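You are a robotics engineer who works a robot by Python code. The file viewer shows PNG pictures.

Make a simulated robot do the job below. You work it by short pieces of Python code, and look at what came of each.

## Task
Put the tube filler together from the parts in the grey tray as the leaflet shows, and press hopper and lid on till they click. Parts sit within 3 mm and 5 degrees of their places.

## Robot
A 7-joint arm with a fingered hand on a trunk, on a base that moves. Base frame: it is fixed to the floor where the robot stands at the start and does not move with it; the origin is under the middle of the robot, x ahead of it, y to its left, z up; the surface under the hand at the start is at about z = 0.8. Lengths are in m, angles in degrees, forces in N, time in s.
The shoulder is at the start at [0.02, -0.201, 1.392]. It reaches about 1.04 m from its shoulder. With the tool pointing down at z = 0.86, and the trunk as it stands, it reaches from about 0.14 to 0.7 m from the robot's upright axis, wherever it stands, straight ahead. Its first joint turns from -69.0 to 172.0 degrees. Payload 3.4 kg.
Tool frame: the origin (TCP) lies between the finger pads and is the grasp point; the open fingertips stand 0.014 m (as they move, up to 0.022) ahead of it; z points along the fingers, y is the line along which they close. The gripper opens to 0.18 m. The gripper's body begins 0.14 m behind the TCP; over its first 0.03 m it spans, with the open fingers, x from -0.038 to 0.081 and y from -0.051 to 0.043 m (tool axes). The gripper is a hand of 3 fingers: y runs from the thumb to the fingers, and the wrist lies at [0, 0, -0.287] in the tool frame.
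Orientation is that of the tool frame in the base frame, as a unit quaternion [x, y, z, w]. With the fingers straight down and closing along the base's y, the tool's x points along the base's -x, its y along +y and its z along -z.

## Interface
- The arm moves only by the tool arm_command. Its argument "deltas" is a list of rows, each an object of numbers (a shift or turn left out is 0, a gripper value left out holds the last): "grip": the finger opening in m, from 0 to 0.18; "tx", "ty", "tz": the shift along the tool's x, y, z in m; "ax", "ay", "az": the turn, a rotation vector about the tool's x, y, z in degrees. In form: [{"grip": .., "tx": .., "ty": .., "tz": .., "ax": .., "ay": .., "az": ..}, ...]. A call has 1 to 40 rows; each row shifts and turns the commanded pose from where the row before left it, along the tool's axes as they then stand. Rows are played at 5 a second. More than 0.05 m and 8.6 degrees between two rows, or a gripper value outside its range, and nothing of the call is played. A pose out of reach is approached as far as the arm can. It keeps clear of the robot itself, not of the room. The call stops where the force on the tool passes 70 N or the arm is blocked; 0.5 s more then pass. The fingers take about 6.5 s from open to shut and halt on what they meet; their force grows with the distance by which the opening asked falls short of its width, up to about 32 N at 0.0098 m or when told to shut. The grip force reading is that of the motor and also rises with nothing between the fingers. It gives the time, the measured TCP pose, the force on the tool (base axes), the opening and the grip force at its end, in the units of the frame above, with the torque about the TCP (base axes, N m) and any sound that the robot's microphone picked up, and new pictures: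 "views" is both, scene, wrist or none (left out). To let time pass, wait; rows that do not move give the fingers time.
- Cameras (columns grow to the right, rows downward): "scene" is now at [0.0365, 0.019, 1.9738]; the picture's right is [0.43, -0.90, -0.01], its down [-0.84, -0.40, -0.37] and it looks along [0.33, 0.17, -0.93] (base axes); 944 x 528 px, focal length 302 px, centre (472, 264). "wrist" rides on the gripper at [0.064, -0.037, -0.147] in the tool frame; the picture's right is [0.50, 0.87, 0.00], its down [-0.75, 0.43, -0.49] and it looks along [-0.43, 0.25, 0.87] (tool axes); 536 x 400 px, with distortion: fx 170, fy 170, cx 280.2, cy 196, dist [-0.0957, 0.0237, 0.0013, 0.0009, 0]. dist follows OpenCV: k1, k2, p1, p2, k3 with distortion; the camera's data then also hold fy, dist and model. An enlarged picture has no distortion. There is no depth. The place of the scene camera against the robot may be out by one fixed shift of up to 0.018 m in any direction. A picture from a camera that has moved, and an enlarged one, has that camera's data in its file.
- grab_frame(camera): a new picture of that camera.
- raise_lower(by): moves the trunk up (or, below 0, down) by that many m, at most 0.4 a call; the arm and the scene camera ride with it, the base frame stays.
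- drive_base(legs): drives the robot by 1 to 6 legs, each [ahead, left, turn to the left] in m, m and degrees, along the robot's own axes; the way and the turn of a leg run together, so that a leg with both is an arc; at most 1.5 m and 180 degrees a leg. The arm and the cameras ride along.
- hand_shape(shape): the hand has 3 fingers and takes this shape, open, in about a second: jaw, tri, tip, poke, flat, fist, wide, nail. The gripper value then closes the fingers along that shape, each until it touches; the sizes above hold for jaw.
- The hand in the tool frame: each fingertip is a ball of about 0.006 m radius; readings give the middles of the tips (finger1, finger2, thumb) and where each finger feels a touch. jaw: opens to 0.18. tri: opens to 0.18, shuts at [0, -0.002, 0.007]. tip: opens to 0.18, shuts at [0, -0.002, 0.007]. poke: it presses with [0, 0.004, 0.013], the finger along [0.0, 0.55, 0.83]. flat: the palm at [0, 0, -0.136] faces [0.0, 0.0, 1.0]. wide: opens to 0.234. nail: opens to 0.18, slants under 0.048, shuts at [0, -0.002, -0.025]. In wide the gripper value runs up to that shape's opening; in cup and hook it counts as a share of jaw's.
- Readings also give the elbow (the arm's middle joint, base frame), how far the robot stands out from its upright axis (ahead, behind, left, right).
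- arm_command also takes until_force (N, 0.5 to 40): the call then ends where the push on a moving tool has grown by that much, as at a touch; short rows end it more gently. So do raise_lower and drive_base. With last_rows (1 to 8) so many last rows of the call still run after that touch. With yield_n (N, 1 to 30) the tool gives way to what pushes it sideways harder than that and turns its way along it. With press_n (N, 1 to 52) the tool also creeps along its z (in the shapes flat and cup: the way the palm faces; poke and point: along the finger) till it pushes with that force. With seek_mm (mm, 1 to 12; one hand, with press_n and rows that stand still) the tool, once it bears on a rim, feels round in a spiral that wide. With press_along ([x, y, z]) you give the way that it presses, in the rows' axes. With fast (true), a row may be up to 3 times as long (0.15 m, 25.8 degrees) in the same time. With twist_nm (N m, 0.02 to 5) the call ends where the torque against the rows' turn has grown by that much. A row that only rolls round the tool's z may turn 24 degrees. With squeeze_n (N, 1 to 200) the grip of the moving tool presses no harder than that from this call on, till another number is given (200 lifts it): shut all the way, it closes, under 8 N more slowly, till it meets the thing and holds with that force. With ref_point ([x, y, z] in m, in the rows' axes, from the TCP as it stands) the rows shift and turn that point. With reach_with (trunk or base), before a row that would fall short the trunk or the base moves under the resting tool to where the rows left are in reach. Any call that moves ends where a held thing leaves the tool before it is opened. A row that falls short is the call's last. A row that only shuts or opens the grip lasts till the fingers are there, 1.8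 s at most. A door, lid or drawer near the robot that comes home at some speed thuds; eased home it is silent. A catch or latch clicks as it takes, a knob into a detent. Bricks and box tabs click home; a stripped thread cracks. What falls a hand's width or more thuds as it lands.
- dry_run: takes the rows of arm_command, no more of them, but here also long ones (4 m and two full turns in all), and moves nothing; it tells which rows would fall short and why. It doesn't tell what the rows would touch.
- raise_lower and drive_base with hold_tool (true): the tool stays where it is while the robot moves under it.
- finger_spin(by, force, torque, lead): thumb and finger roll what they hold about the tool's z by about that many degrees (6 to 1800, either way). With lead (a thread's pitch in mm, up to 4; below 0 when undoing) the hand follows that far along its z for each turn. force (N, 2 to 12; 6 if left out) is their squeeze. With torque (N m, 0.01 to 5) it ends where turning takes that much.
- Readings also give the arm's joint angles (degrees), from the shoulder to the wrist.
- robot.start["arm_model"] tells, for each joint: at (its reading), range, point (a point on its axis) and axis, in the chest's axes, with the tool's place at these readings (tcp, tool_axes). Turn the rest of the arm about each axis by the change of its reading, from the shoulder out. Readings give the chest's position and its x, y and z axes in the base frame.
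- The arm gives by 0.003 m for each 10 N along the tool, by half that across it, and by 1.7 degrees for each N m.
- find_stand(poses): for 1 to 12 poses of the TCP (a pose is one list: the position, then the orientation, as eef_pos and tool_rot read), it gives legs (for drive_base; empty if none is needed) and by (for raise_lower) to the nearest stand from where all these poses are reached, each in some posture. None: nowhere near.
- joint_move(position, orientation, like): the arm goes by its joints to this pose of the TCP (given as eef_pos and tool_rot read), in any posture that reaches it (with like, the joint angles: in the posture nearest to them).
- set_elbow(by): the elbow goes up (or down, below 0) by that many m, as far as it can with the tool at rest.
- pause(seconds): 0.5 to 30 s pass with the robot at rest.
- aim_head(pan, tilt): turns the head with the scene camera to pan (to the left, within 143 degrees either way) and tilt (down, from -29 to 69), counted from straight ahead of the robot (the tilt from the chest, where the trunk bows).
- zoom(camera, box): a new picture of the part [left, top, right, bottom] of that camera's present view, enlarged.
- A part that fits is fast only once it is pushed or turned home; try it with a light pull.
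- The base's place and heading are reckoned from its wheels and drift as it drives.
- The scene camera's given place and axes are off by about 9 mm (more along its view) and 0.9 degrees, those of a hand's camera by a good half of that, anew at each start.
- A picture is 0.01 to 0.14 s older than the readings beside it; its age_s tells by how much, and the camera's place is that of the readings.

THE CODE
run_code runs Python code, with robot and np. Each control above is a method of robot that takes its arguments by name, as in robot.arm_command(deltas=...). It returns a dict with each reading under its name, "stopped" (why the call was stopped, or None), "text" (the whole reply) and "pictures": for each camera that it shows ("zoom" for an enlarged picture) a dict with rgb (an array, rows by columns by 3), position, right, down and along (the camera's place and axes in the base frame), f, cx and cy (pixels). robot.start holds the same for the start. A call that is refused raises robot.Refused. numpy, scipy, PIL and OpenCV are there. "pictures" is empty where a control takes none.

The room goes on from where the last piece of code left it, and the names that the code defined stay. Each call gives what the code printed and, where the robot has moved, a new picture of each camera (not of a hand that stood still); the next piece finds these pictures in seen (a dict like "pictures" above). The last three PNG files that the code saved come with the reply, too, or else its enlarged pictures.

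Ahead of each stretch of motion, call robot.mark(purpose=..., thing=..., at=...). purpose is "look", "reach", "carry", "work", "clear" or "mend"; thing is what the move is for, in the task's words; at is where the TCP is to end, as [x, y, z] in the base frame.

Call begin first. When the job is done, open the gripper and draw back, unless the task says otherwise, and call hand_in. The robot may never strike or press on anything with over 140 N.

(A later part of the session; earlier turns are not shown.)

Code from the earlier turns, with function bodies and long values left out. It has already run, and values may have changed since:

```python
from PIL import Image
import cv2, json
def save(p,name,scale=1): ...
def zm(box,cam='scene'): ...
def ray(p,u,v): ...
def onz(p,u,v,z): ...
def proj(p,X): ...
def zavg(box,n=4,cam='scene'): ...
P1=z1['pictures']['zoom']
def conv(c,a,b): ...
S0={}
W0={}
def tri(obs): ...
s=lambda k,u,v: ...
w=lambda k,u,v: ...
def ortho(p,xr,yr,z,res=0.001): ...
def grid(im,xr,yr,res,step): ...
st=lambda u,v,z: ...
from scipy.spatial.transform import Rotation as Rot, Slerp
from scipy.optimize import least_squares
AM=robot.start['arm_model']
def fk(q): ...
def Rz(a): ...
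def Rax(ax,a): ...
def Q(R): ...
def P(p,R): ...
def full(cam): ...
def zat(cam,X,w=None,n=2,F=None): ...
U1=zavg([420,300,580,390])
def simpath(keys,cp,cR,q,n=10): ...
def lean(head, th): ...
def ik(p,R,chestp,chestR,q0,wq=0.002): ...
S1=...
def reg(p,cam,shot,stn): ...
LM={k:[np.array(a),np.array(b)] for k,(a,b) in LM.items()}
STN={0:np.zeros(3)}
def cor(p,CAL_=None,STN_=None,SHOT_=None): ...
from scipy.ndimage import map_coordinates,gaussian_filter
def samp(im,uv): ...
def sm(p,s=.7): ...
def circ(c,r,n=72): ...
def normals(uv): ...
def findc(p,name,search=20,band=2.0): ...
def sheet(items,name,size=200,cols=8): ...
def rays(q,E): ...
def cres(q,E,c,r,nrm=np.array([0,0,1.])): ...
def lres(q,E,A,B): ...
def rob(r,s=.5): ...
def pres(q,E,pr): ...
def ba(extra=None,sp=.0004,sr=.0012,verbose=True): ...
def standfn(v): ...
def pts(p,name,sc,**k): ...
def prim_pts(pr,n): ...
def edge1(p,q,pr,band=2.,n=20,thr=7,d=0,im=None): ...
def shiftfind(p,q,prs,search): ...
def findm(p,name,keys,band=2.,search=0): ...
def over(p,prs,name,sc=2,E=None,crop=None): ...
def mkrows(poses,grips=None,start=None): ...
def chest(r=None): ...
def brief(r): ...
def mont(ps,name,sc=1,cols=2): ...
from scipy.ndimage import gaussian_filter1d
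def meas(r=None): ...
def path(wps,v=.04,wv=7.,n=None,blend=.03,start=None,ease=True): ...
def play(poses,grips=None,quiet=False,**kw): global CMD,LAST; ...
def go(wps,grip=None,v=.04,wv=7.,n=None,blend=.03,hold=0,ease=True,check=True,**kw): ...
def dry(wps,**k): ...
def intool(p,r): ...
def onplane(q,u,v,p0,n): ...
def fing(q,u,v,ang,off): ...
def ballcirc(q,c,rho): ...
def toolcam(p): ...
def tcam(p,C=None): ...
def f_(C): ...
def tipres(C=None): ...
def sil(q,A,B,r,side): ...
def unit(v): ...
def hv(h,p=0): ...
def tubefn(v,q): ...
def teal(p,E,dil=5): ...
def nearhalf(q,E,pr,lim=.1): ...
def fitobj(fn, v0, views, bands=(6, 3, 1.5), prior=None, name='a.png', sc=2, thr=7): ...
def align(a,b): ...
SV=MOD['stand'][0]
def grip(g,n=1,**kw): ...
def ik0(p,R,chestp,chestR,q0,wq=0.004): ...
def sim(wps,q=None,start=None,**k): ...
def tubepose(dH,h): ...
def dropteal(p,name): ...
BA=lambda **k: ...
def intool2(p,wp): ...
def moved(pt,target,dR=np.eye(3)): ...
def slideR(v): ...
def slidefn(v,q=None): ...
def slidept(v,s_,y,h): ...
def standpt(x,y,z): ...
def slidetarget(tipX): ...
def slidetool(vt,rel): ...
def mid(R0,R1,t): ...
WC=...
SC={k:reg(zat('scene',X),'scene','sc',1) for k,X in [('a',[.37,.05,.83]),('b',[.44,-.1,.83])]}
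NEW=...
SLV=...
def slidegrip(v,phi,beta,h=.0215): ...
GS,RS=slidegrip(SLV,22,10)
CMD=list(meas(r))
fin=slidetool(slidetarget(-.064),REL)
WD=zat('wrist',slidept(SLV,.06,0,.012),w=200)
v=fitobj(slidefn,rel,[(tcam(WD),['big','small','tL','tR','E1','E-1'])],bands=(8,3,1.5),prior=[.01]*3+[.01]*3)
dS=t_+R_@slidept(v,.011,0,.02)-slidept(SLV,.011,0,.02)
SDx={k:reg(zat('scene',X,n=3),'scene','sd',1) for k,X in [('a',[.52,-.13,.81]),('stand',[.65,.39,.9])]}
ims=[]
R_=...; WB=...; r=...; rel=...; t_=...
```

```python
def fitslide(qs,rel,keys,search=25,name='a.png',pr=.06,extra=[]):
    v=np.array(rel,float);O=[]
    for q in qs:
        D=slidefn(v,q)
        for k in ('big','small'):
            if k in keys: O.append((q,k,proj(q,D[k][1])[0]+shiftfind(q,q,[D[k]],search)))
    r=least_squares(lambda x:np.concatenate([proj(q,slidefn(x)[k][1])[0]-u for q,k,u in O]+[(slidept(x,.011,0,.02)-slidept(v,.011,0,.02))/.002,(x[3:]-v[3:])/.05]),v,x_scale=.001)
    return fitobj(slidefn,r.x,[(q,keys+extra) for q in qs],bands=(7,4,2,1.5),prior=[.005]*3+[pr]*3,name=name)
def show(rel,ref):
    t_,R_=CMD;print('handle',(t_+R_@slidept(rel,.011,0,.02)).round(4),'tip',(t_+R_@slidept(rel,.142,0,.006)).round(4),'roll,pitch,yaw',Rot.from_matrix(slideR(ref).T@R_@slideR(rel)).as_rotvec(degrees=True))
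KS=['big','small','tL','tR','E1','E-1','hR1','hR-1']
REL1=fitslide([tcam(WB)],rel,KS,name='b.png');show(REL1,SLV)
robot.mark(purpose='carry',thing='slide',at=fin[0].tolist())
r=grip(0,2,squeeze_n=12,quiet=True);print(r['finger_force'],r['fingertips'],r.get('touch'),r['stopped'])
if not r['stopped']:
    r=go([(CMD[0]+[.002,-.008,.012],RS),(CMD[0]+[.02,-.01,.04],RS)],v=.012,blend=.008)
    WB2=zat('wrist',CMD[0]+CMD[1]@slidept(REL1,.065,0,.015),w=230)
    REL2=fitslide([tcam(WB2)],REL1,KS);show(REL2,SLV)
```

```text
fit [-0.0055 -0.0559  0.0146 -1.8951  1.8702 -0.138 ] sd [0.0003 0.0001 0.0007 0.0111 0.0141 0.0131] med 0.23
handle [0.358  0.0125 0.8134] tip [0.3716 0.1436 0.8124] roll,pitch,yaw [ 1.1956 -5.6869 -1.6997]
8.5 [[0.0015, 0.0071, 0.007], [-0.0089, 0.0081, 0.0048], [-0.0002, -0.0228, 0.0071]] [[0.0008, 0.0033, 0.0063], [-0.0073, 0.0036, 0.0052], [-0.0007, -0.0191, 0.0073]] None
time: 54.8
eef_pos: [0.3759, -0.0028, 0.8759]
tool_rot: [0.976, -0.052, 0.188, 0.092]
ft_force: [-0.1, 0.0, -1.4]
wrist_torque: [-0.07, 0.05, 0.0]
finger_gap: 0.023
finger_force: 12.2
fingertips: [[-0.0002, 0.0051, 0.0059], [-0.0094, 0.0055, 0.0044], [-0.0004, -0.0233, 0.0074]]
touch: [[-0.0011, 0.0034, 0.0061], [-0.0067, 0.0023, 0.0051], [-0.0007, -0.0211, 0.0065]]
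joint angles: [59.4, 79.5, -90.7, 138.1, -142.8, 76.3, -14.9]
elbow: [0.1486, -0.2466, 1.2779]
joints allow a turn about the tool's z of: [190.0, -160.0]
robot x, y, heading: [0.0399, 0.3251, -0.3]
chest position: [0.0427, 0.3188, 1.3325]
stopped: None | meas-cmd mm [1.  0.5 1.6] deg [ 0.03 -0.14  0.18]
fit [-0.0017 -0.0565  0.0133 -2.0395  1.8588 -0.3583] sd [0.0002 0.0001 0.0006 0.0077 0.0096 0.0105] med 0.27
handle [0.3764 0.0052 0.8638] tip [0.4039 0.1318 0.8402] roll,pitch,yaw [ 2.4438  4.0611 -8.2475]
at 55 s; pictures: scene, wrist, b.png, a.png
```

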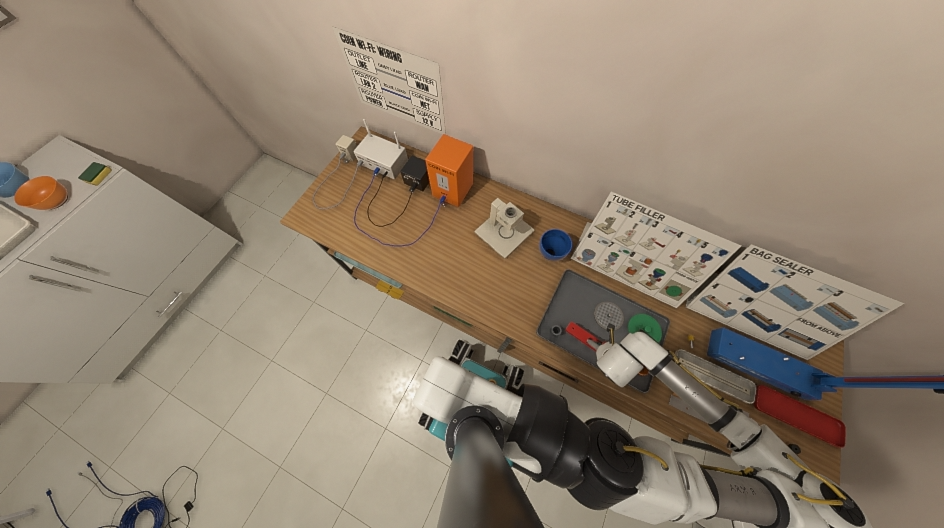

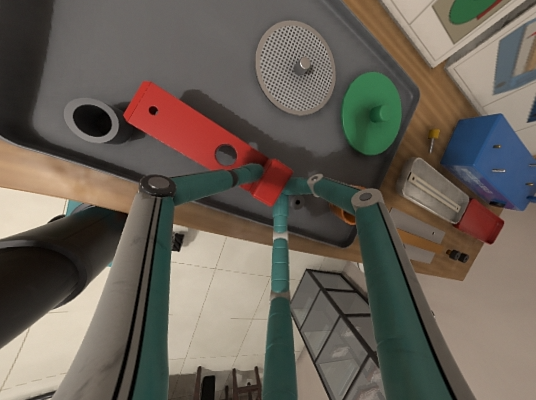

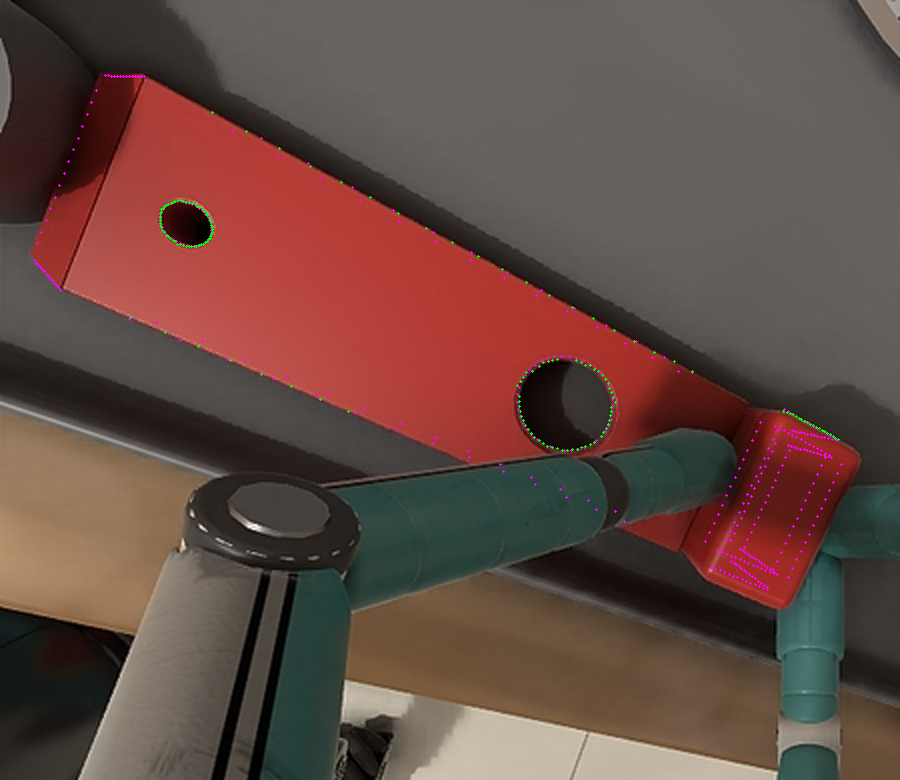

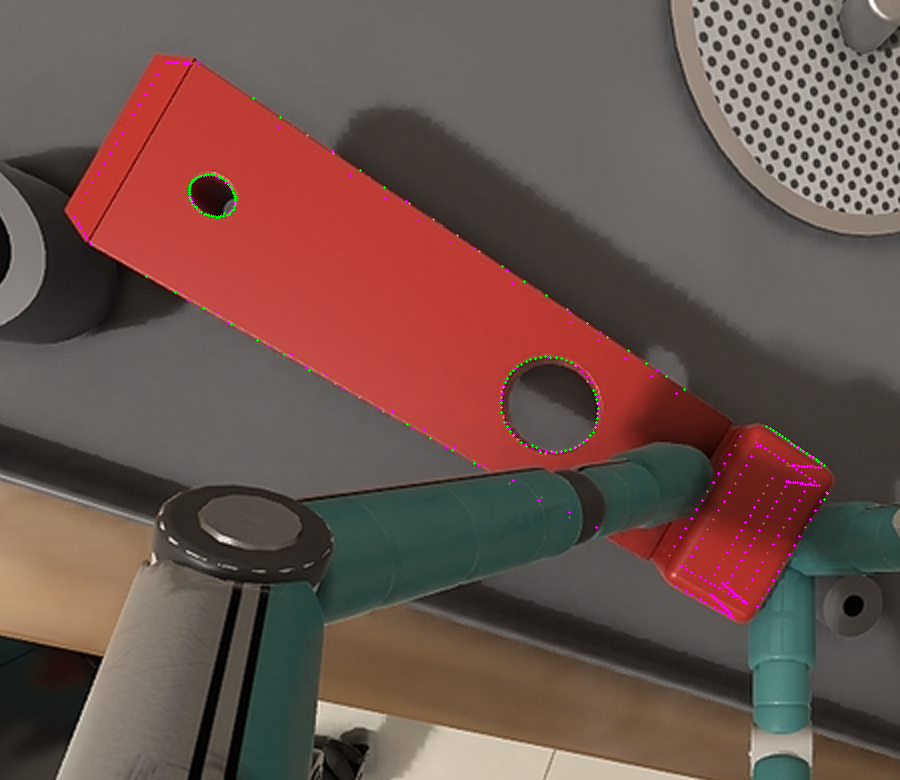

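```python
from scipy.spatial import ConvexHull
SPH=np.array([hv(h,p) for h in range(0,360,30) for p in (-60,-30,0,30,60)]+[[0,0,1],[0,0,-1]])
SDIM=dict(L=.143,c=.006,cw=.003,ct=.003)
def slidehulls(L,c,cw,ct):
    bar=[(s_,y,h) for s_ in (.02,L-c) for y in (-.019,.019) for h in (0,.012)]+[(L,y,h) for y in (-.019+cw,.019-cw) for h in (ct,.012-ct)]
    hd=np.vstack([np.array([s_,y,h])+.002*SPH for s_ in (.002,.020) for y in (-.017,.017) for h in (.002,.032)])
    return [np.array(bar)-[.057,0,.012],hd-[.057,0,.012]]
def hulldist(q,X,E):
    eq=ConvexHull(proj(q,X)).equations;return (E@eq[:,:2].T+eq[:,2]).max(1)
def outline(q,score,thr,step=3):
    m=(score>thr).astype(np.uint8);m=cv2.morphologyEx(m,cv2.MORPH_OPEN,np.ones((3,3),np.uint8));H,W=m.shape;out=[];im=sm(q,.6)
    for c_ in cv2.findContours(m,cv2.RETR_EXTERNAL,cv2.CHAIN_APPROX_NONE)[0]:
        if len(c_)<40: continue
        u=gaussian_filter1d(c_[:,0].astype(float)+.5,2,axis=0,mode='wrap');N=normals(u);u=u[::step];N=N[::step]
        t=np.arange(-2.5,2.51,.1);X=u[:,None]+t[None,:,None]*N[:,None];G=np.linalg.norm(samp(im,X+.6*N[:,None])-samp(im,X-.6*N[:,None]),axis=-1);k=G.argmax(1)
        out.append(X[np.arange(len(u)),k][(k>0)&(k<len(t)-1)&(u.min(1)>4)&(u[:,0]<W-4)&(u[:,1]<H-4)])
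    E=np.vstack(out);return E[~teal(q,E,9)]
def redE(q):
    im=gaussian_filter(q['rgb'].astype(float),(.7,.7,0));return outline(q,(im[...,0]+3)/(im[...,1]+im[...,2]+8)-2*np.maximum(0,im[...,1]-im[...,2]-14)/(im[...,0]+10),1.15)
def fitslide(qs,rel,holes=('big','small'),name='a.png',free=False,sc=2,wts=None,scales=(8,4,2,1,.6),pr=(.01,.1)):
    v=np.r_[rel[:6],list(SDIM.values())] if free else np.array(rel[:6],float);v00=v.copy();Es=[redE(q) for q in qs];wts=wts or [1]*len(qs)
    prior=np.r_[[pr[0]]*3,[pr[1]]*3,[.002]*4][:len(v)]
    def sd_(x,q,E): R=slideR(x);return np.min([hulldist(q,x[:3]+X@R.T,E) for X in slidehulls(*(x[6:] if free else SDIM.values()))],0)
    for i,b in enumerate(scales):
        O=[]
        for q in qs:
            D=slidefn(v[:6])
            for k in holes:
                d=shiftfind(q,q,[D[k]],20 if i==0 and b>4 else 5);E=edge1(q,q,D[k],3 if i<3 else 1.5,d=d);E=E[~teal(q,E)];O.append((q,k,E))
        Eu=[E[abs(sd_(v,q,E))<4*b+1] for q,E in zip(qs,Es)]
        def f(x): D=slidefn(x[:6]);return np.concatenate([w_*rob(sd_(x,q,E),b) for q,E,w_ in zip(qs,Eu,wts)]+[.5*rob(pres(q,E,D[k]),b) for q,k,E in O]+[(x-v00)/prior])
        r=least_squares(f,v,x_scale=.001);v=r.x
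    print('fit',v,'sd',np.sqrt(np.diag(np.linalg.inv(r.jac.T@r.jac))),'med',np.median(abs(r.fun)).round(2));ims=[]
    for q,E in zip(qs,Eu):
        im=cv2.resize(q['rgb'],None,fx=sc,fy=sc,interpolation=cv2.INTER_CUBIC);R=slideR(v);U=[]
        for X in slidehulls(*(v[6:] if free else SDIM.values())):
            u=proj(q,v[:3]+X@R.T)*sc;U.append(u);cv2.polylines(im,[((u[ConvexHull(u).vertices]-.5)*16).astype(np.int32)],True,(0,255,255),1,cv2.LINE_AA,4)
        for k in holes:
            for u in proj(q,prim_pts(slidefn(v[:6])[k],8))*sc: cv2.circle(im,(int(u[0]),int(u[1])),1,(0,255,255),-1)
        for u in E*sc: cv2.circle(im,(int(u[0]),int(u[1])),1,(0,255,0),-1)
        U=np.vstack(U);c=(U.max(0)+U.min(0))/2;x0=int(np.clip(c[0]-450,0,im.shape[1]-900));y0=int(np.clip(c[1]-390,0,im.shape[0]-780));ims.append(im[y0:y0+780,x0:x0+900])
    if name: mont(ims,name,1,min(2,len(ims)))
    return v
WB3=zat('wrist',CMD[0]+CMD[1]@slidept(REL2,.065,0,.015),w=230);SB3=zat('scene',[.39,.07,.85],w=100);SB3['shot']='sd'
v0=fitslide([tcam(WB)],rel,free=True,name=None);show(v0,SLV)
v1=fitslide([tcam(WB2)],REL2,free=True,name=None);show(v1,SLV)
v2=fitslide([tcam(WB3)],v1,free=True);show(v2,SLV)
t_,R_=CMD;vs=fitslide([cor(SB3)],np.r_[t_+R_@v2[:3],Rot.from_matrix(R_@slideR(v2)).as_rotvec()],name='b.png',pr=(.002,.01));print(slidept(vs,.142,0,.006))
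```

```text
fit [-0.0036 -0.0548  0.0086 -1.9478  1.9413 -0.2265  0.1437  0.0062  0.0029  0.0027] sd [0.0001 0.0001 0.0003 0.0033 0.0048 0.0091 0.0008 0.0009 0.0003 0.0016] med 0.2
handle [0.3769 0.0032 0.8647] tip [0.3919 0.1332 0.8495] roll,pitch,yaw [-0.0398  0.5271 -2.239 ]
fit [-0.0015 -0.0565  0.0129 -2.0516  1.8735 -0.3573  0.1435  0.0061  0.0028  0.0024] sd [0.0001 0.0001 0.0003 0.0033 0.0046 0.0085 0.0009 0.0009 0.0003 0.0015] med 0.17
handle [0.3763 0.0054 0.8647] tip [0.404  0.1317 0.8397] roll,pitch,yaw [ 1.6217  4.7527 -8.2087]
fit [-0.0015 -0.0564  0.0128 -2.0494  1.8677 -0.354   0.1434  0.0062  0.0029  0.0025] sd [0.0001 0.0001 0.0003 0.0035 0.0048 0.0086 0.0009 0.0009 0.0003 0.0015] med 0.18
handle [0.3762 0.0052 0.8645] tip [0.404  0.1317 0.8402] roll,pitch,yaw [ 1.7694  4.421  -8.2688]
fit [ 0.3862  0.0493  0.854  -0.0337  0.0848  1.355 ] sd [0.0003 0.0002 0.0011 0.0079 0.0075 0.0028] med 0.11
[0.4039 0.1316 0.8412]
at 55 s; pictures: a.png, b.png
```

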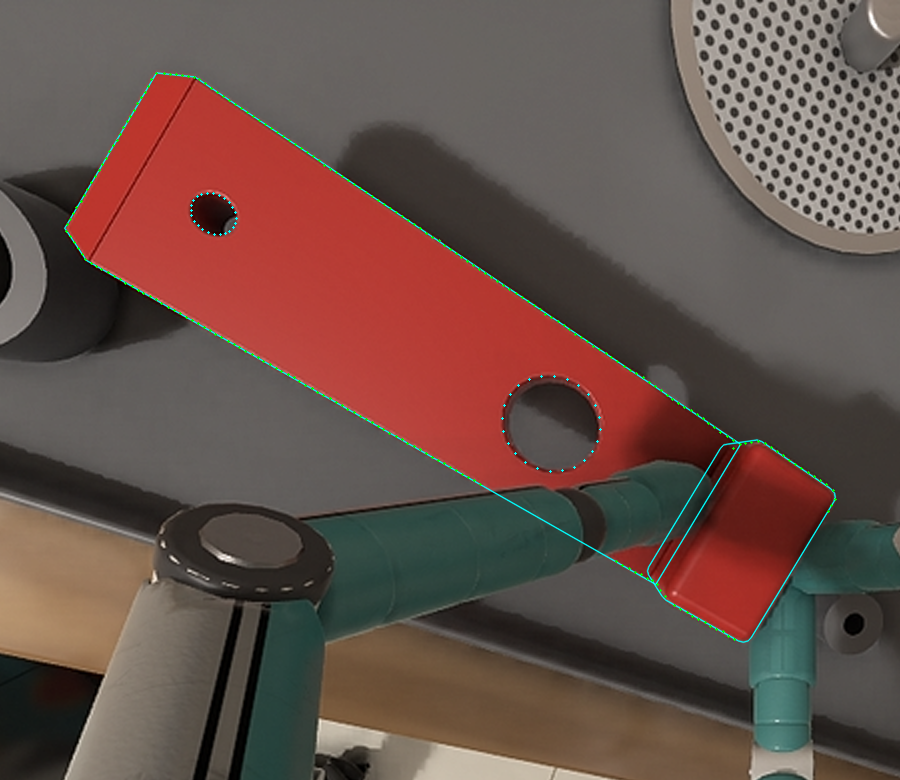

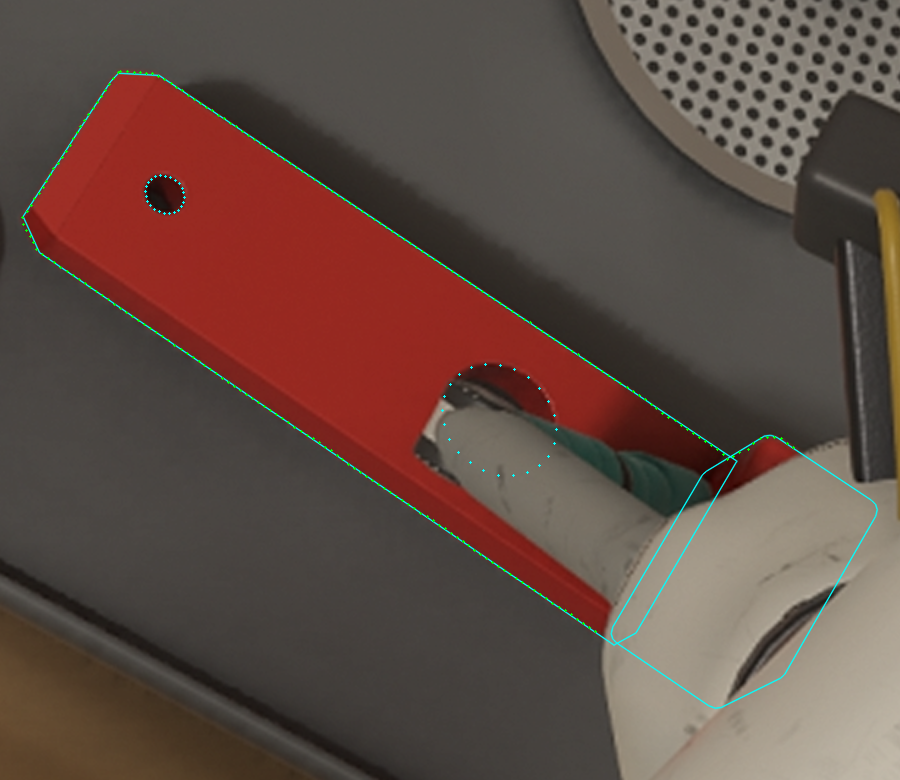

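```python
SDIM=dict(L=.1435,c=.0062,cw=.003,ct=.0027);REL=v2[:6]
def slidetarget(tipX): return np.r_[standpt(tipX+.0865,0,-(SV[6]+SV[7])/2+.006),0,0,SV[3]+np.pi]
def shoulder(): cp,cR=chest();return cp+cR@np.array(AM['point'][1])
pre=slidetool(slidetarget(.041),REL);fin=slidetool(slidetarget(-.064),REL);wr=pre[0]-pre[1][:,2]*.287;print(pre[0],wr,shoulder(),np.linalg.norm(wr-shoulder()))
wp2=[(CMD[0]+[.06,0,.05],mid(RS,pre[1],.1)),(np.array([.62,.22,1.02]),mid(RS,pre[1],.6)),(pre[0]+[-.022,-.06,.02],pre[1]),pre]
sim(wp2);dry(wp2);dry(wp2+[fin])
```

```text
[0.8414 0.4185 0.9652] [0.7899 0.3108 1.2263] [0.0601 0.1253 1.3329] 0.7605096451138593
[  80.   -8.  -76.    2.  -84.   65. -162.] travel [ 24.  91.  22. 136.  59.  17. 149.] maxstep 13 err 0.0133 elbow [0.43 0.21 1.27]
would fall short: row 20, 21 (row 20: joint 4 at its end (1 is at the shoulder); short by 0.012 m and 0.0 degrees; the last pose is in reach with the trunk moved by -0.05 m; with reach_with the robot looks for a place from which the rows are in reach)
would fall short: row 20 (row 20: joint 4 at its end (1 is at the shoulder); short by 0.011 m and 0.0 degrees; another posture of the arm reaches the last pose; with reach_with the robot looks for a place from which the rows are in reach)
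at 55 s; pictures: scene, wrist
```

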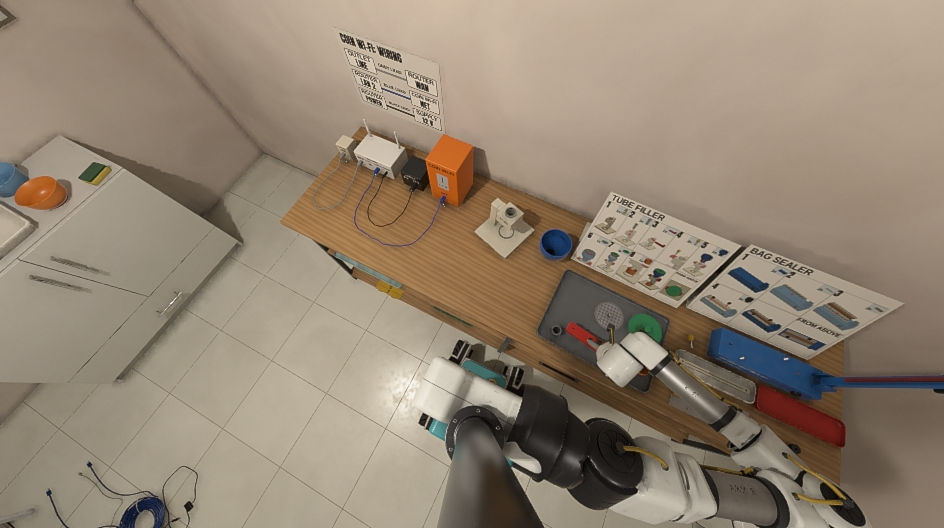

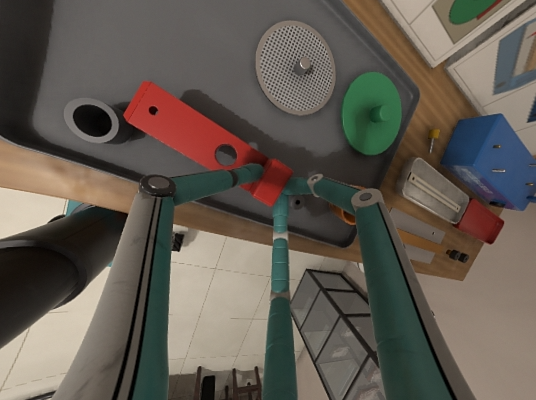

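```python
U1.update(cam='scene',shot='s0',stn=0)
print('bar',tri([(cor(U1),636/1.5,294/1.5),(cor(S1['tube']),416,427),(cor(SC['a']),282/1.5,558/1.5)]))
print('legFL',tri([(cor(U1),301/1.5,219/1.5),(cor(S1['tube']),160,360)]),onz(cor(U1),301/1.5,219/1.5,0),onz(cor(S1['tube']),160,360,0),onz(cor(S1['tube']),180,369,0))
U3=zavg([430,310,560,400],2);U3.update(cam='scene',shot='sd');xr,yr=(.15,.4),(0,.8)
Image.fromarray(np.vstack([grid(ortho(cor(U3),xr,yr,z,.0005),xr,yr,.0005,.05) for z in (.06,.15)])).save('a.png')
```

```text
bar (array([0.3631, 0.0508, 0.1131]), [0.0002, 0.0004, 0.0001])
legFL (array([ 0.3281,  0.2977, -0.0062]), [0.0013, 0.0013]) [0.3259 0.297  0.    ] [0.3285 0.2977 0.    ] [0.3292 0.2752 0.    ]
at 55 s; pictures: a.png
```

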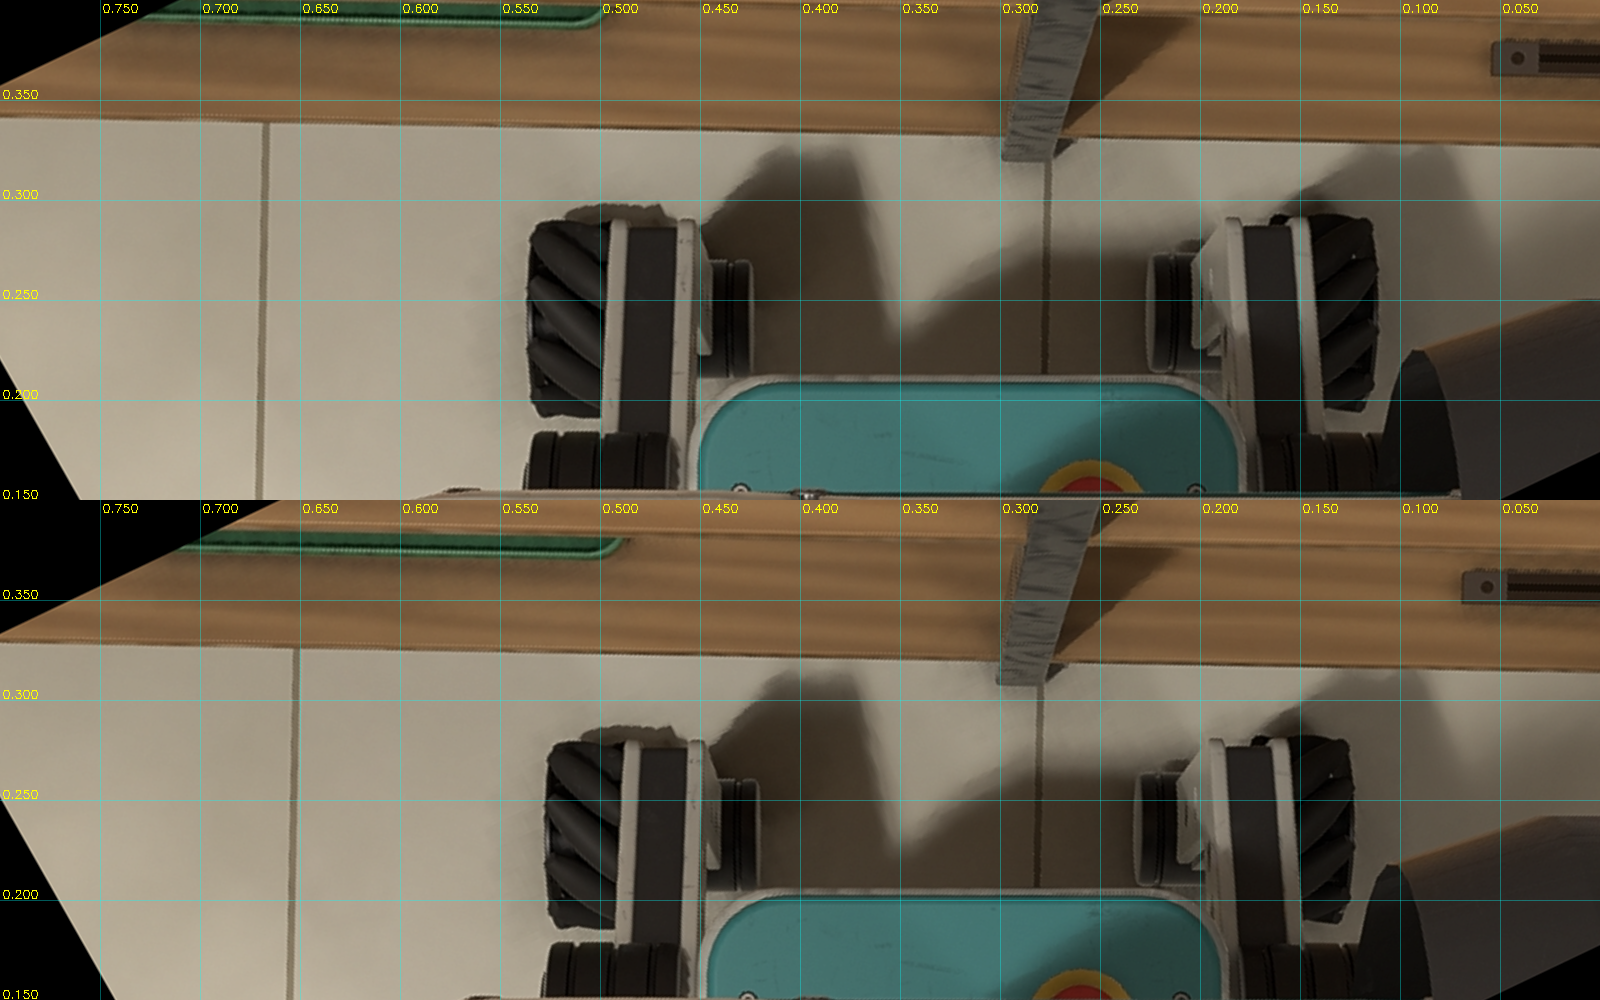

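```python
def handpts(rs):
    rs=np.broadcast_to(rs,3);out=[]
    for ang,r_ in zip((30,150,-90),rs):
        e=hv(ang);I=lambda a:np.interp(r_,[0,.016,.0305,.096],a)
        J=[(r_+.002,.007,.0065),(I([.031,.044,.054,.092]),I([-.018,-.021,-.024,-.035]),.0085),(I([.05,.059,.066,.076]),I([-.066,-.070,-.075,-.084]),.010),(.03,-.14,.011)]
        for a,b in zip(J[:-1],J[1:]):
            for t in np.linspace(0,1,9):
                x=np.array(a)*(1-t)+np.array(b)*t;out.append(np.r_[e*x[0]+[0,0,x[1]],max(x[2],.0077 if t>.1 else 0)])
    for z,rr in ((-.14,.043),(-.16,.045),(-.19,.042),(-.22,.036),(-.26,.036),(-.3,.04)):
        for a in range(0,360,20): out.append(np.r_[hv(a)*(rr-.005)+[0,0,z],.005])
    out.append(np.r_[.064,-.037,-.152,.024]);return np.array(out)
def handw(pose,rs): H=handpts(rs);return pose[0]+H[:,:3]@pose[1].T,H[:,3]
X,rr=handw(pre,[.008,.01,.023]);print('max x of hand at entry',(X[:,0]+rr).max())
robot.mark(purpose='carry',thing='slide',at=fin[0].tolist())
r=go([(CMD[0]+[.05,0,.07],mid(RS,pre[1],.1)),(np.array([.68,.17,1.08]),mid(RS,pre[1],.6))],v=.03,wv=5,quiet=True);print(r['stopped'],r['finger_gap'],r['finger_force'])
SE0=reg(zat('scene',[.65,.42,.9]),'scene','se0',1)
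if not r['stopped']:
    r=robot.drive_base(legs=[[.007,.09,0]]);LAST=r;brief(r)
    if not r['stopped']: r=robot.raise_lower(by=-.08);LAST=r;brief(r)
    CMD=list(meas(r))
```

```text
max x of hand at entry 0.8748744190546864
None 0.023 12.1
time: 61.2
eef_pos: [0.6854, 0.2664, 1.0825]
tool_rot: [0.909, 0.362, 0.203, -0.019]
ft_force: [-0.3, -0.8, 0.3]
wrist_torque: [-0.09, -0.03, 0.02]
finger_gap: 0.0226
finger_force: 12.0
fingertips: [[0.0007, 0.0039, 0.0069], [-0.0085, 0.0043, 0.0056], [-0.0004, -0.0249, 0.0065]]
touch: [[-0.0003, 0.0022, 0.0064], [-0.0073, 0.0019, 0.0061], [-0.0004, -0.0214, 0.0071]]
joint angles: [84.9, 48.5, -78.6, 92.5, -100.2, 74.9, -89.5]
elbow: [0.3444, -0.046, 1.3134]
robot x, y, heading: [0.0456, 0.4171, 0.1]
chest position: [0.0522, 0.4116, 1.3327]
time: 62.8
eef_pos: [0.6853, 0.2639, 1.0033]
tool_rot: [0.91, 0.361, 0.204, -0.021]
ft_force: [0.9, -0.4, -1.9]
wrist_torque: [-0.01, -0.02, -0.01]
finger_gap: 0.0226
finger_force: 12.1
fingertips: [[-0.0001, 0.0053, 0.0063], [-0.0085, 0.0043, 0.0056], [-0.0004, -0.0249, 0.0065]]
touch: [[0.0001, 0.0021, 0.0057], [-0.0067, 0.0024, 0.0044], [0.0006, -0.0211, 0.0076]]
joint angles: [78.3, 47.9, -66.8, 94.4, -105.1, 80.8, -90.0]
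elbow: [0.3506, -0.047, 1.1975]
robot x, y, heading: [0.0456, 0.4169, -0.0]
chest position: [0.0593, 0.4116, 1.2519]
at 63 s; pictures: scene, wrist, 419_zoom.png, 420_zoom.png
```

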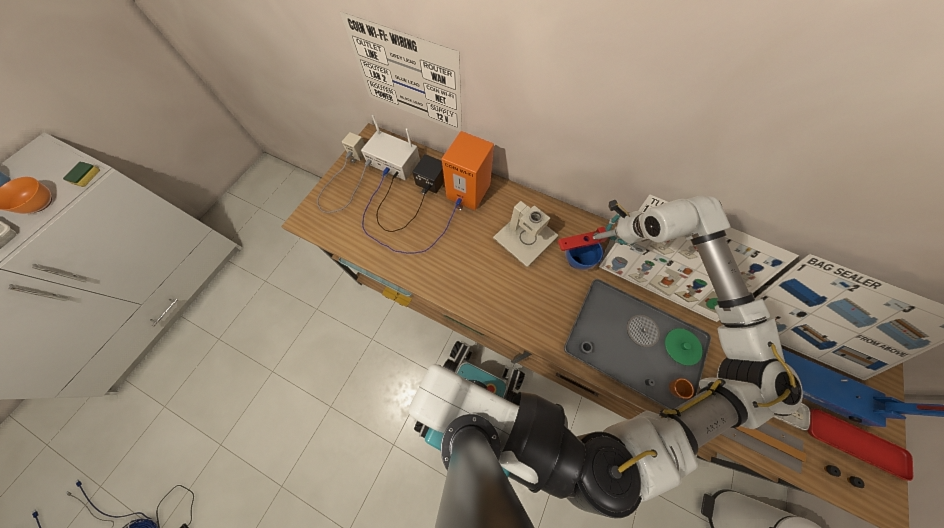

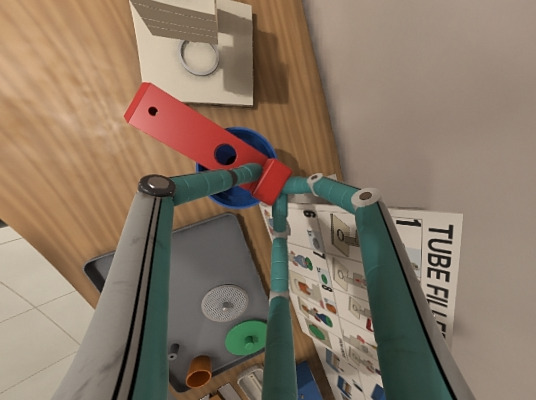

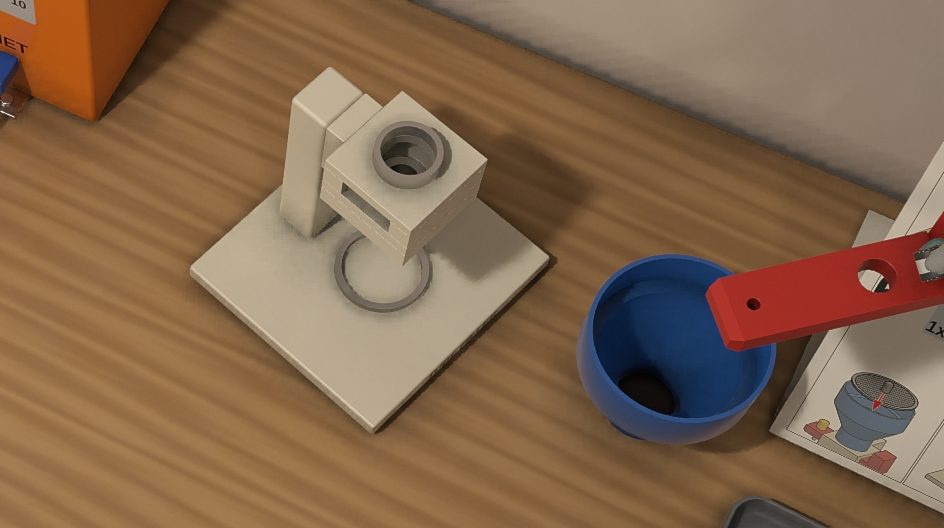

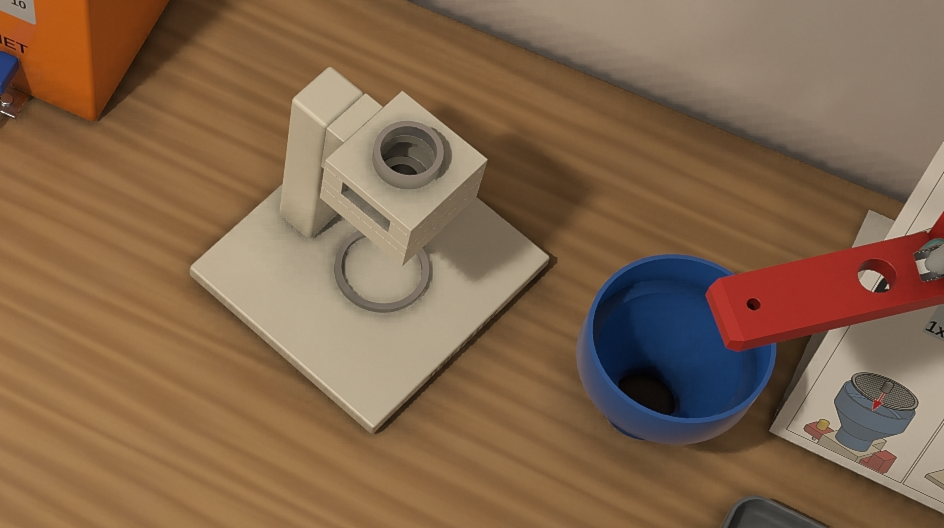

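```python
_cor=cor
def cor(p,*a,**k):
    if 'stn' not in p: p=dict(p);p['stn']=2
    return _cor(p,*a,**k)
findm(SE0,'stand',['ci','co','tF','tR','tL'],search=6);findm(SDx['stand'],'stand',['ci','co','tF','tR','tL'],search=6);findc(SDx['stand'],'hopper',search=6)
for k in ('tubeholder','pinholder','cup'): LM[k+'2']=[NEW[k].copy(),LM[k][1].copy()]
print(findc(SC['a'],'tubeholder2',6),findc(SC['a'],'cup2',6),findc(WC['cup'],'cup2',10))
STN[1]=np.zeros(3)
SE={k:reg(zat('scene',X,n=3),'scene','se',2) for k,X in [('stand',[.65,.42,.9]),('tray',[.44,-.1,.83]),('hold',[.4,.08,.83]),('pin',[.53,-.2,.81])]}
WE={k:reg(zat('wrist',X,w=wd),'wrist','we',2) for k,X,wd in [('stand',[.665,.47,.87],130),('hop',[.66,.283,.9],130),('cup',[.40,-.1,.83],100),('sieve',[.51,-.05,.81],120)]}
print(findm(SE['stand'],'stand',['ci','co','tF','tR','tL'],search=15),findc(SE['tray'],'cup2'),findc(SE['tray'],'pinholder2'),findc(SE['hold'],'tubeholder2'),findc(WE['hop'],'hopper'),findc(WE['cup'],'cup2'))
BA()
WB=zat('wrist',CMD[0]+CMD[1]@slidept(REL,.065,0,.015),w=230);REL=fitslide([tcam(WB)],REL,name=None)
over(WE['stand'],standfn(SV).values(),'a.png',2.5)
pre=slidetool(slidetarget(.041),REL);fin=slidetool(slidetarget(-.064),REL);wr=pre[0]-pre[1][:,2]*.287;print(pre[0],wr,shoulder(),np.linalg.norm(wr-shoulder()))
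wp2=[(pre[0]+[-.02,-.07,.015],pre[1]),pre];sim(wp2);dry(wp2+[fin])
```

```text
[1. 0.] [0. 0.] [ 0. -2.]
[-2.  0.] [-3. -1.] [-3. -1.] [-2. -1.] [-1. -5.] [ 0. -9.]
poor w0 stand 0.58
poor w2 stand 0.64
poor wa small 0.39
wrist [ 0.0006 -0.0004  0.0112  0.002  -0.006  -0.0012] [0.0002 0.0002 0.0003 0.0007 0.0007 0.0009]
scene [-0.0111  0.0024  0.0084  0.0053  0.0109  0.0005] [0.0012 0.0011 0.0013 0.0013 0.0014 0.0014]
stn {0: array([0.0007, 0.0083, 0.0016]), 1: array([ 0.0002,  0.002 , -0.0011])}
sd [-0.1  0.5 -0.2  0.3 -0.1 -0. ]; se [ 0.2 -0.2  0.4  0.5 -0.   0.2]; se0 [ 0.2 -0.1  0.5 -0.3 -0.2 -0.6]; w0 [ 0.2 -0.1  0.2  0.9 -0.3 -0.2]; w1 [-0.6 -0.2  0.6  0.9 -0.4  0.3]; w2 [-0.2  0.3 -0.  -1.2  0.2  0.1]; w3 [-0.1  0.7  0.1 -0.1 -0.9 -1.7]; w7 [-0.3  0.1  0.3 -0.   0.5  0.3]; w9 [-0.6  0.2 -0.5 -0.2  0.1  0.9]; wa [ 0.3 -0.6  0.9  0.1  0.1  1. ]; wc [-0.5 -0.   0.4 -0.1 -0.1 -0.1]; we [ 0.3  0.2 -0.9 -0.8  0.  -0.3]; 
tubeholder [0.3662 0.1426 0.8302] [0.0129 0.018 ] [0.0009 0.001  0.0006]
pinholder [ 0.3619 -0.0721  0.8265] [0.0035 0.01  ] [0.0011 0.0011 0.0006]
small [0.3651 0.0887 0.8173] [0.0036] [0.0009 0.001  0.0006]
big [0.3637 0.0208 0.8174] [0.01] [0.001  0.0011 0.0006]
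cup [ 0.3853 -0.1475  0.8385] [0.0249 0.028 ] [0.0012 0.0011 0.0006]
sieve [ 0.5129 -0.0052  0.8087] [0.0473 0.0534] [0.001  0.0009 0.0007]
hopper [0.6606 0.2845 0.9001] [0.0548 0.0579] [0.0007 0.0008 0.0005]
tube [0.3507 0.2837 0.8681] [0.0103 0.016 ] [0.0008 0.001  0.0006]
tubeholder2 [0.3764 0.1642 0.8298] [0.0128 0.018 ] [0.0014 0.0016 0.0043]
pinholder2 [ 0.362  -0.0504  0.8252] [0.0034 0.0101] [0.0111 0.0218 0.0436]
cup2 [ 0.3838 -0.1358  0.8383] [0.0249 0.028 ] [0.001  0.0013 0.0008]
stand [ 0.6691  0.4794  0.9565 -0.3349  0.035   0.0347  0.0073  0.0207  0.0309  0.0443  0.0194  0.0105  0.0171  0.021   0.1369  0.0319  0.0321] [0.0008 0.0008 0.0005 0.0023]
fit [-0.0017 -0.0572  0.0135 -2.0548  1.8968 -0.3525] sd [0.0001 0.0002 0.0003 0.003  0.0044 0.0072] med 0.16
[0.8426 0.419  0.9653] [0.7956 0.3152 1.2287] [0.0768 0.2181 1.252 ] 0.7256743374932509
[  84.    8.  -66.   24.  -95.   77. -153.] travel [ 6. 40.  2. 70. 11.  7. 63.] maxstep 7 err 0.0000 elbow [0.46 0.2  1.21]
every row is in reach
at 63 s; pictures: scene, wrist, a.png
```

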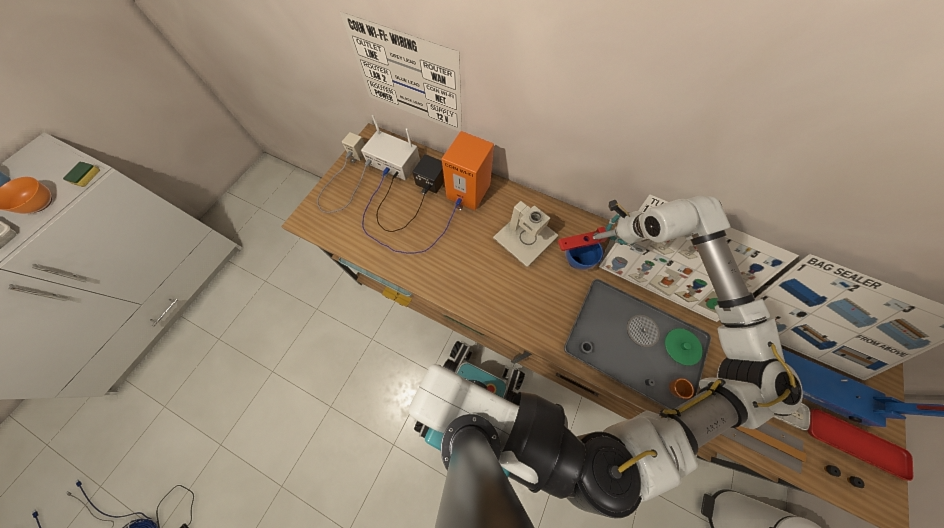

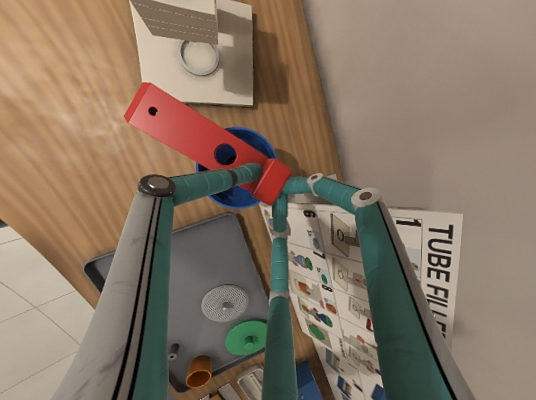

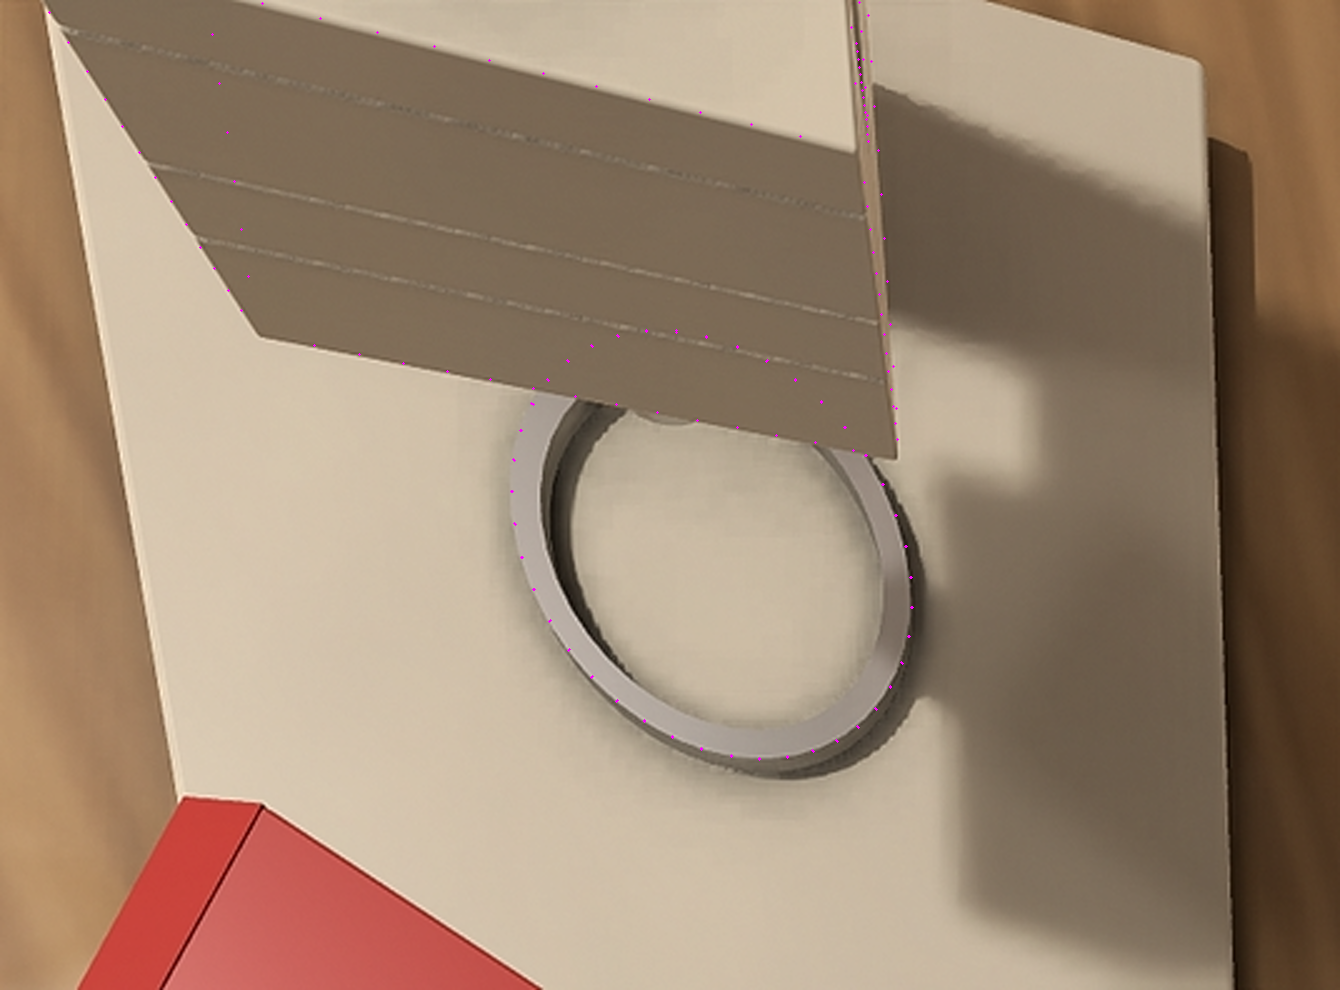

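```python
def dbox(X,c,h):
    d=abs(X-c)-h;return np.linalg.norm(np.maximum(d,0),axis=1)+np.minimum(d.max(1),0)
def dcyl(X,c,r_,z0,z1):
    d=np.stack([np.linalg.norm(X[:,:2]-c[:2],axis=1)-r_,abs(X[:,2]-(z0+z1)/2)-(z1-z0)/2],1);return np.linalg.norm(np.maximum(d,0),axis=1)+np.minimum(d.max(1),0)
def tostand(X): return (X-SV[:3])@Rz(np.degrees(SV[3]))
P1.update(cam='scene',shot='s0',stn=0);S0['pin'].update(cam='scene',shot='s0',stn=0);W0['seal'].update(cam='wrist',shot='w0',stn=0)
LF=np.array([tri([(cor(P1),*a_),(cor(W0['leaf']),b_[0]/2,b_[1]/2)])[0] for a_,b_ in zip([[269,31],[750,232],[566,505],[164,316]],[(802,729),(217,511),(387,53),(817,290)])]);print(LF)
SEAL=np.array([tri([(cor(S0['pin']),a_[0]/1.5,a_[1]/1.5),(cor(W0['seal']),b_[0]/2,b_[1]/2)])[0] for a_,b_ in (((1232,283),(889,417)),((1136,591),(934,327)))]);print(SEAL)
ex=unit(LF[1]-LF[0]);ey=unit(LF[3]-LF[0]);LR=np.stack([ex,ey,np.cross(ex,ey)],1)
OBS={'head':lambda X:dbox(tostand(X),[0,0,-.022],[.035,.035,.022]),'column':lambda X:dbox(tostand(X),[0,.057,-.072],[.018,.022,.072]),'collar':lambda X:dcyl(tostand(X),np.zeros(3),.021,0,.0105),
'wall':lambda X:.893-X[:,0],'leaflet':lambda X:dbox((X-LF[0])@LR,[.43,.15,0],[.43,.15,.004]),'hopper':lambda X:dcyl(X,LM['hopper'][0],.058,.85,.9),'table':lambda X:X[:,2]-.8,
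'sealer':lambda X:dbox(X,[SEAL[:,0].mean(),SEAL[:,1].mean()-.17,.83],[.052,.17,SEAL[:,2].mean()-.83])}
def clear(poses,rs,extra=None,skip=()):
    out={k:9 for k in OBS if k not in skip}
    for ps in poses:
        X,rr=handw(ps,rs)
        if extra is not None: X=np.vstack([X,ps[0]+extra@ps[1].T]);rr=np.r_[rr,np.zeros(len(extra))]
        for k in out: out[k]=min(out[k],(OBS[k](X)-rr).min())
    out={k:round(float(d)*1000,1) for k,d in out.items()};print('clearance mm',out);return out
pre=slidetool(slidetarget(.043),REL);wp2=[(pre[0]+[-.02,-.075,.012],pre[1]),pre]
ext=np.array([slidept(REL,s_,y,h) for s_ in np.linspace(0,.1435,12) for y in (-.019,0,.019) for h in (0,.012)])
c_=clear(path(wp2,v=.01,wv=2),[.008,.01,.024],ext)
if min(c_.values())>5:
    r=go(wp2,v=.025,wv=4.5)
    WF=zat('wrist',CMD[0]+CMD[1]@slidept(REL,.065,0,.015),w=230);WF2=reg(zat('wrist',standpt(.035,0,-.014),w=140),'wrist','wf',2);SF=reg(zat('scene',standpt(.06,0,-.014),n=3),'scene','sf',2)
    REL=fitslide([tcam(WF)],REL,name=None);over(WF2,standfn(SV).values(),'a.png',2.5);over(SF,standfn(SV).values(),'b.png',1.5)
```

```text
[[ 0.824   0.1952  1.0644]
 [ 0.8042 -0.2238  1.0637]
 [ 0.653  -0.217   0.8069]
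 [ 0.6758  0.2028  0.8043]]
[[ 0.6195 -0.3459  0.8659]
 [ 0.5217 -0.3456  0.8659]]
clearance mm {'head': 8.0, 'column': 29.7, 'collar': 23.4, 'wall': 13.1, 'leaflet': 43.6, 'hopper': 56.6, 'table': 136.4, 'sealer': 567.0}
time: 66.8
eef_pos: [0.8462, 0.4192, 0.9633]
tool_rot: [0.777, 0.597, 0.178, -0.094]
ft_force: [0.3, 0.2, -1.3]
wrist_torque: [-0.03, -0.03, 0.04]
finger_gap: 0.023
finger_force: 11.7
fingertips: [[-0.0001, 0.0053, 0.0063], [-0.0085, 0.0043, 0.0056], [-0.0004, -0.0249, 0.0065]]
touch: [[-0.0001, 0.0018, 0.0056], [-0.0074, 0.0009, 0.0048], [0.0001, -0.0209, 0.007]]
joint angles: [84.1, 7.5, -67.2, 24.4, -95.1, 77.0, -152.1]
elbow: [0.459, 0.1937, 1.2122]
joints allow a turn about the tool's z of: [320.0, -20.0]
robot x, y, heading: [0.0456, 0.4169, -0.0]
chest position: [0.0606, 0.4143, 1.2512]
stopped: None | meas-cmd mm [ 1.7  0.8 -2. ] deg [-0.15  0.1  -0.31]
fit [-0.0018 -0.0571  0.0142 -2.0622  1.8913 -0.3298] sd [0.0001 0.0002 0.0003 0.0032 0.0046 0.0081] med 0.24
at 67 s; pictures: scene, wrist, a.png, b.png
```

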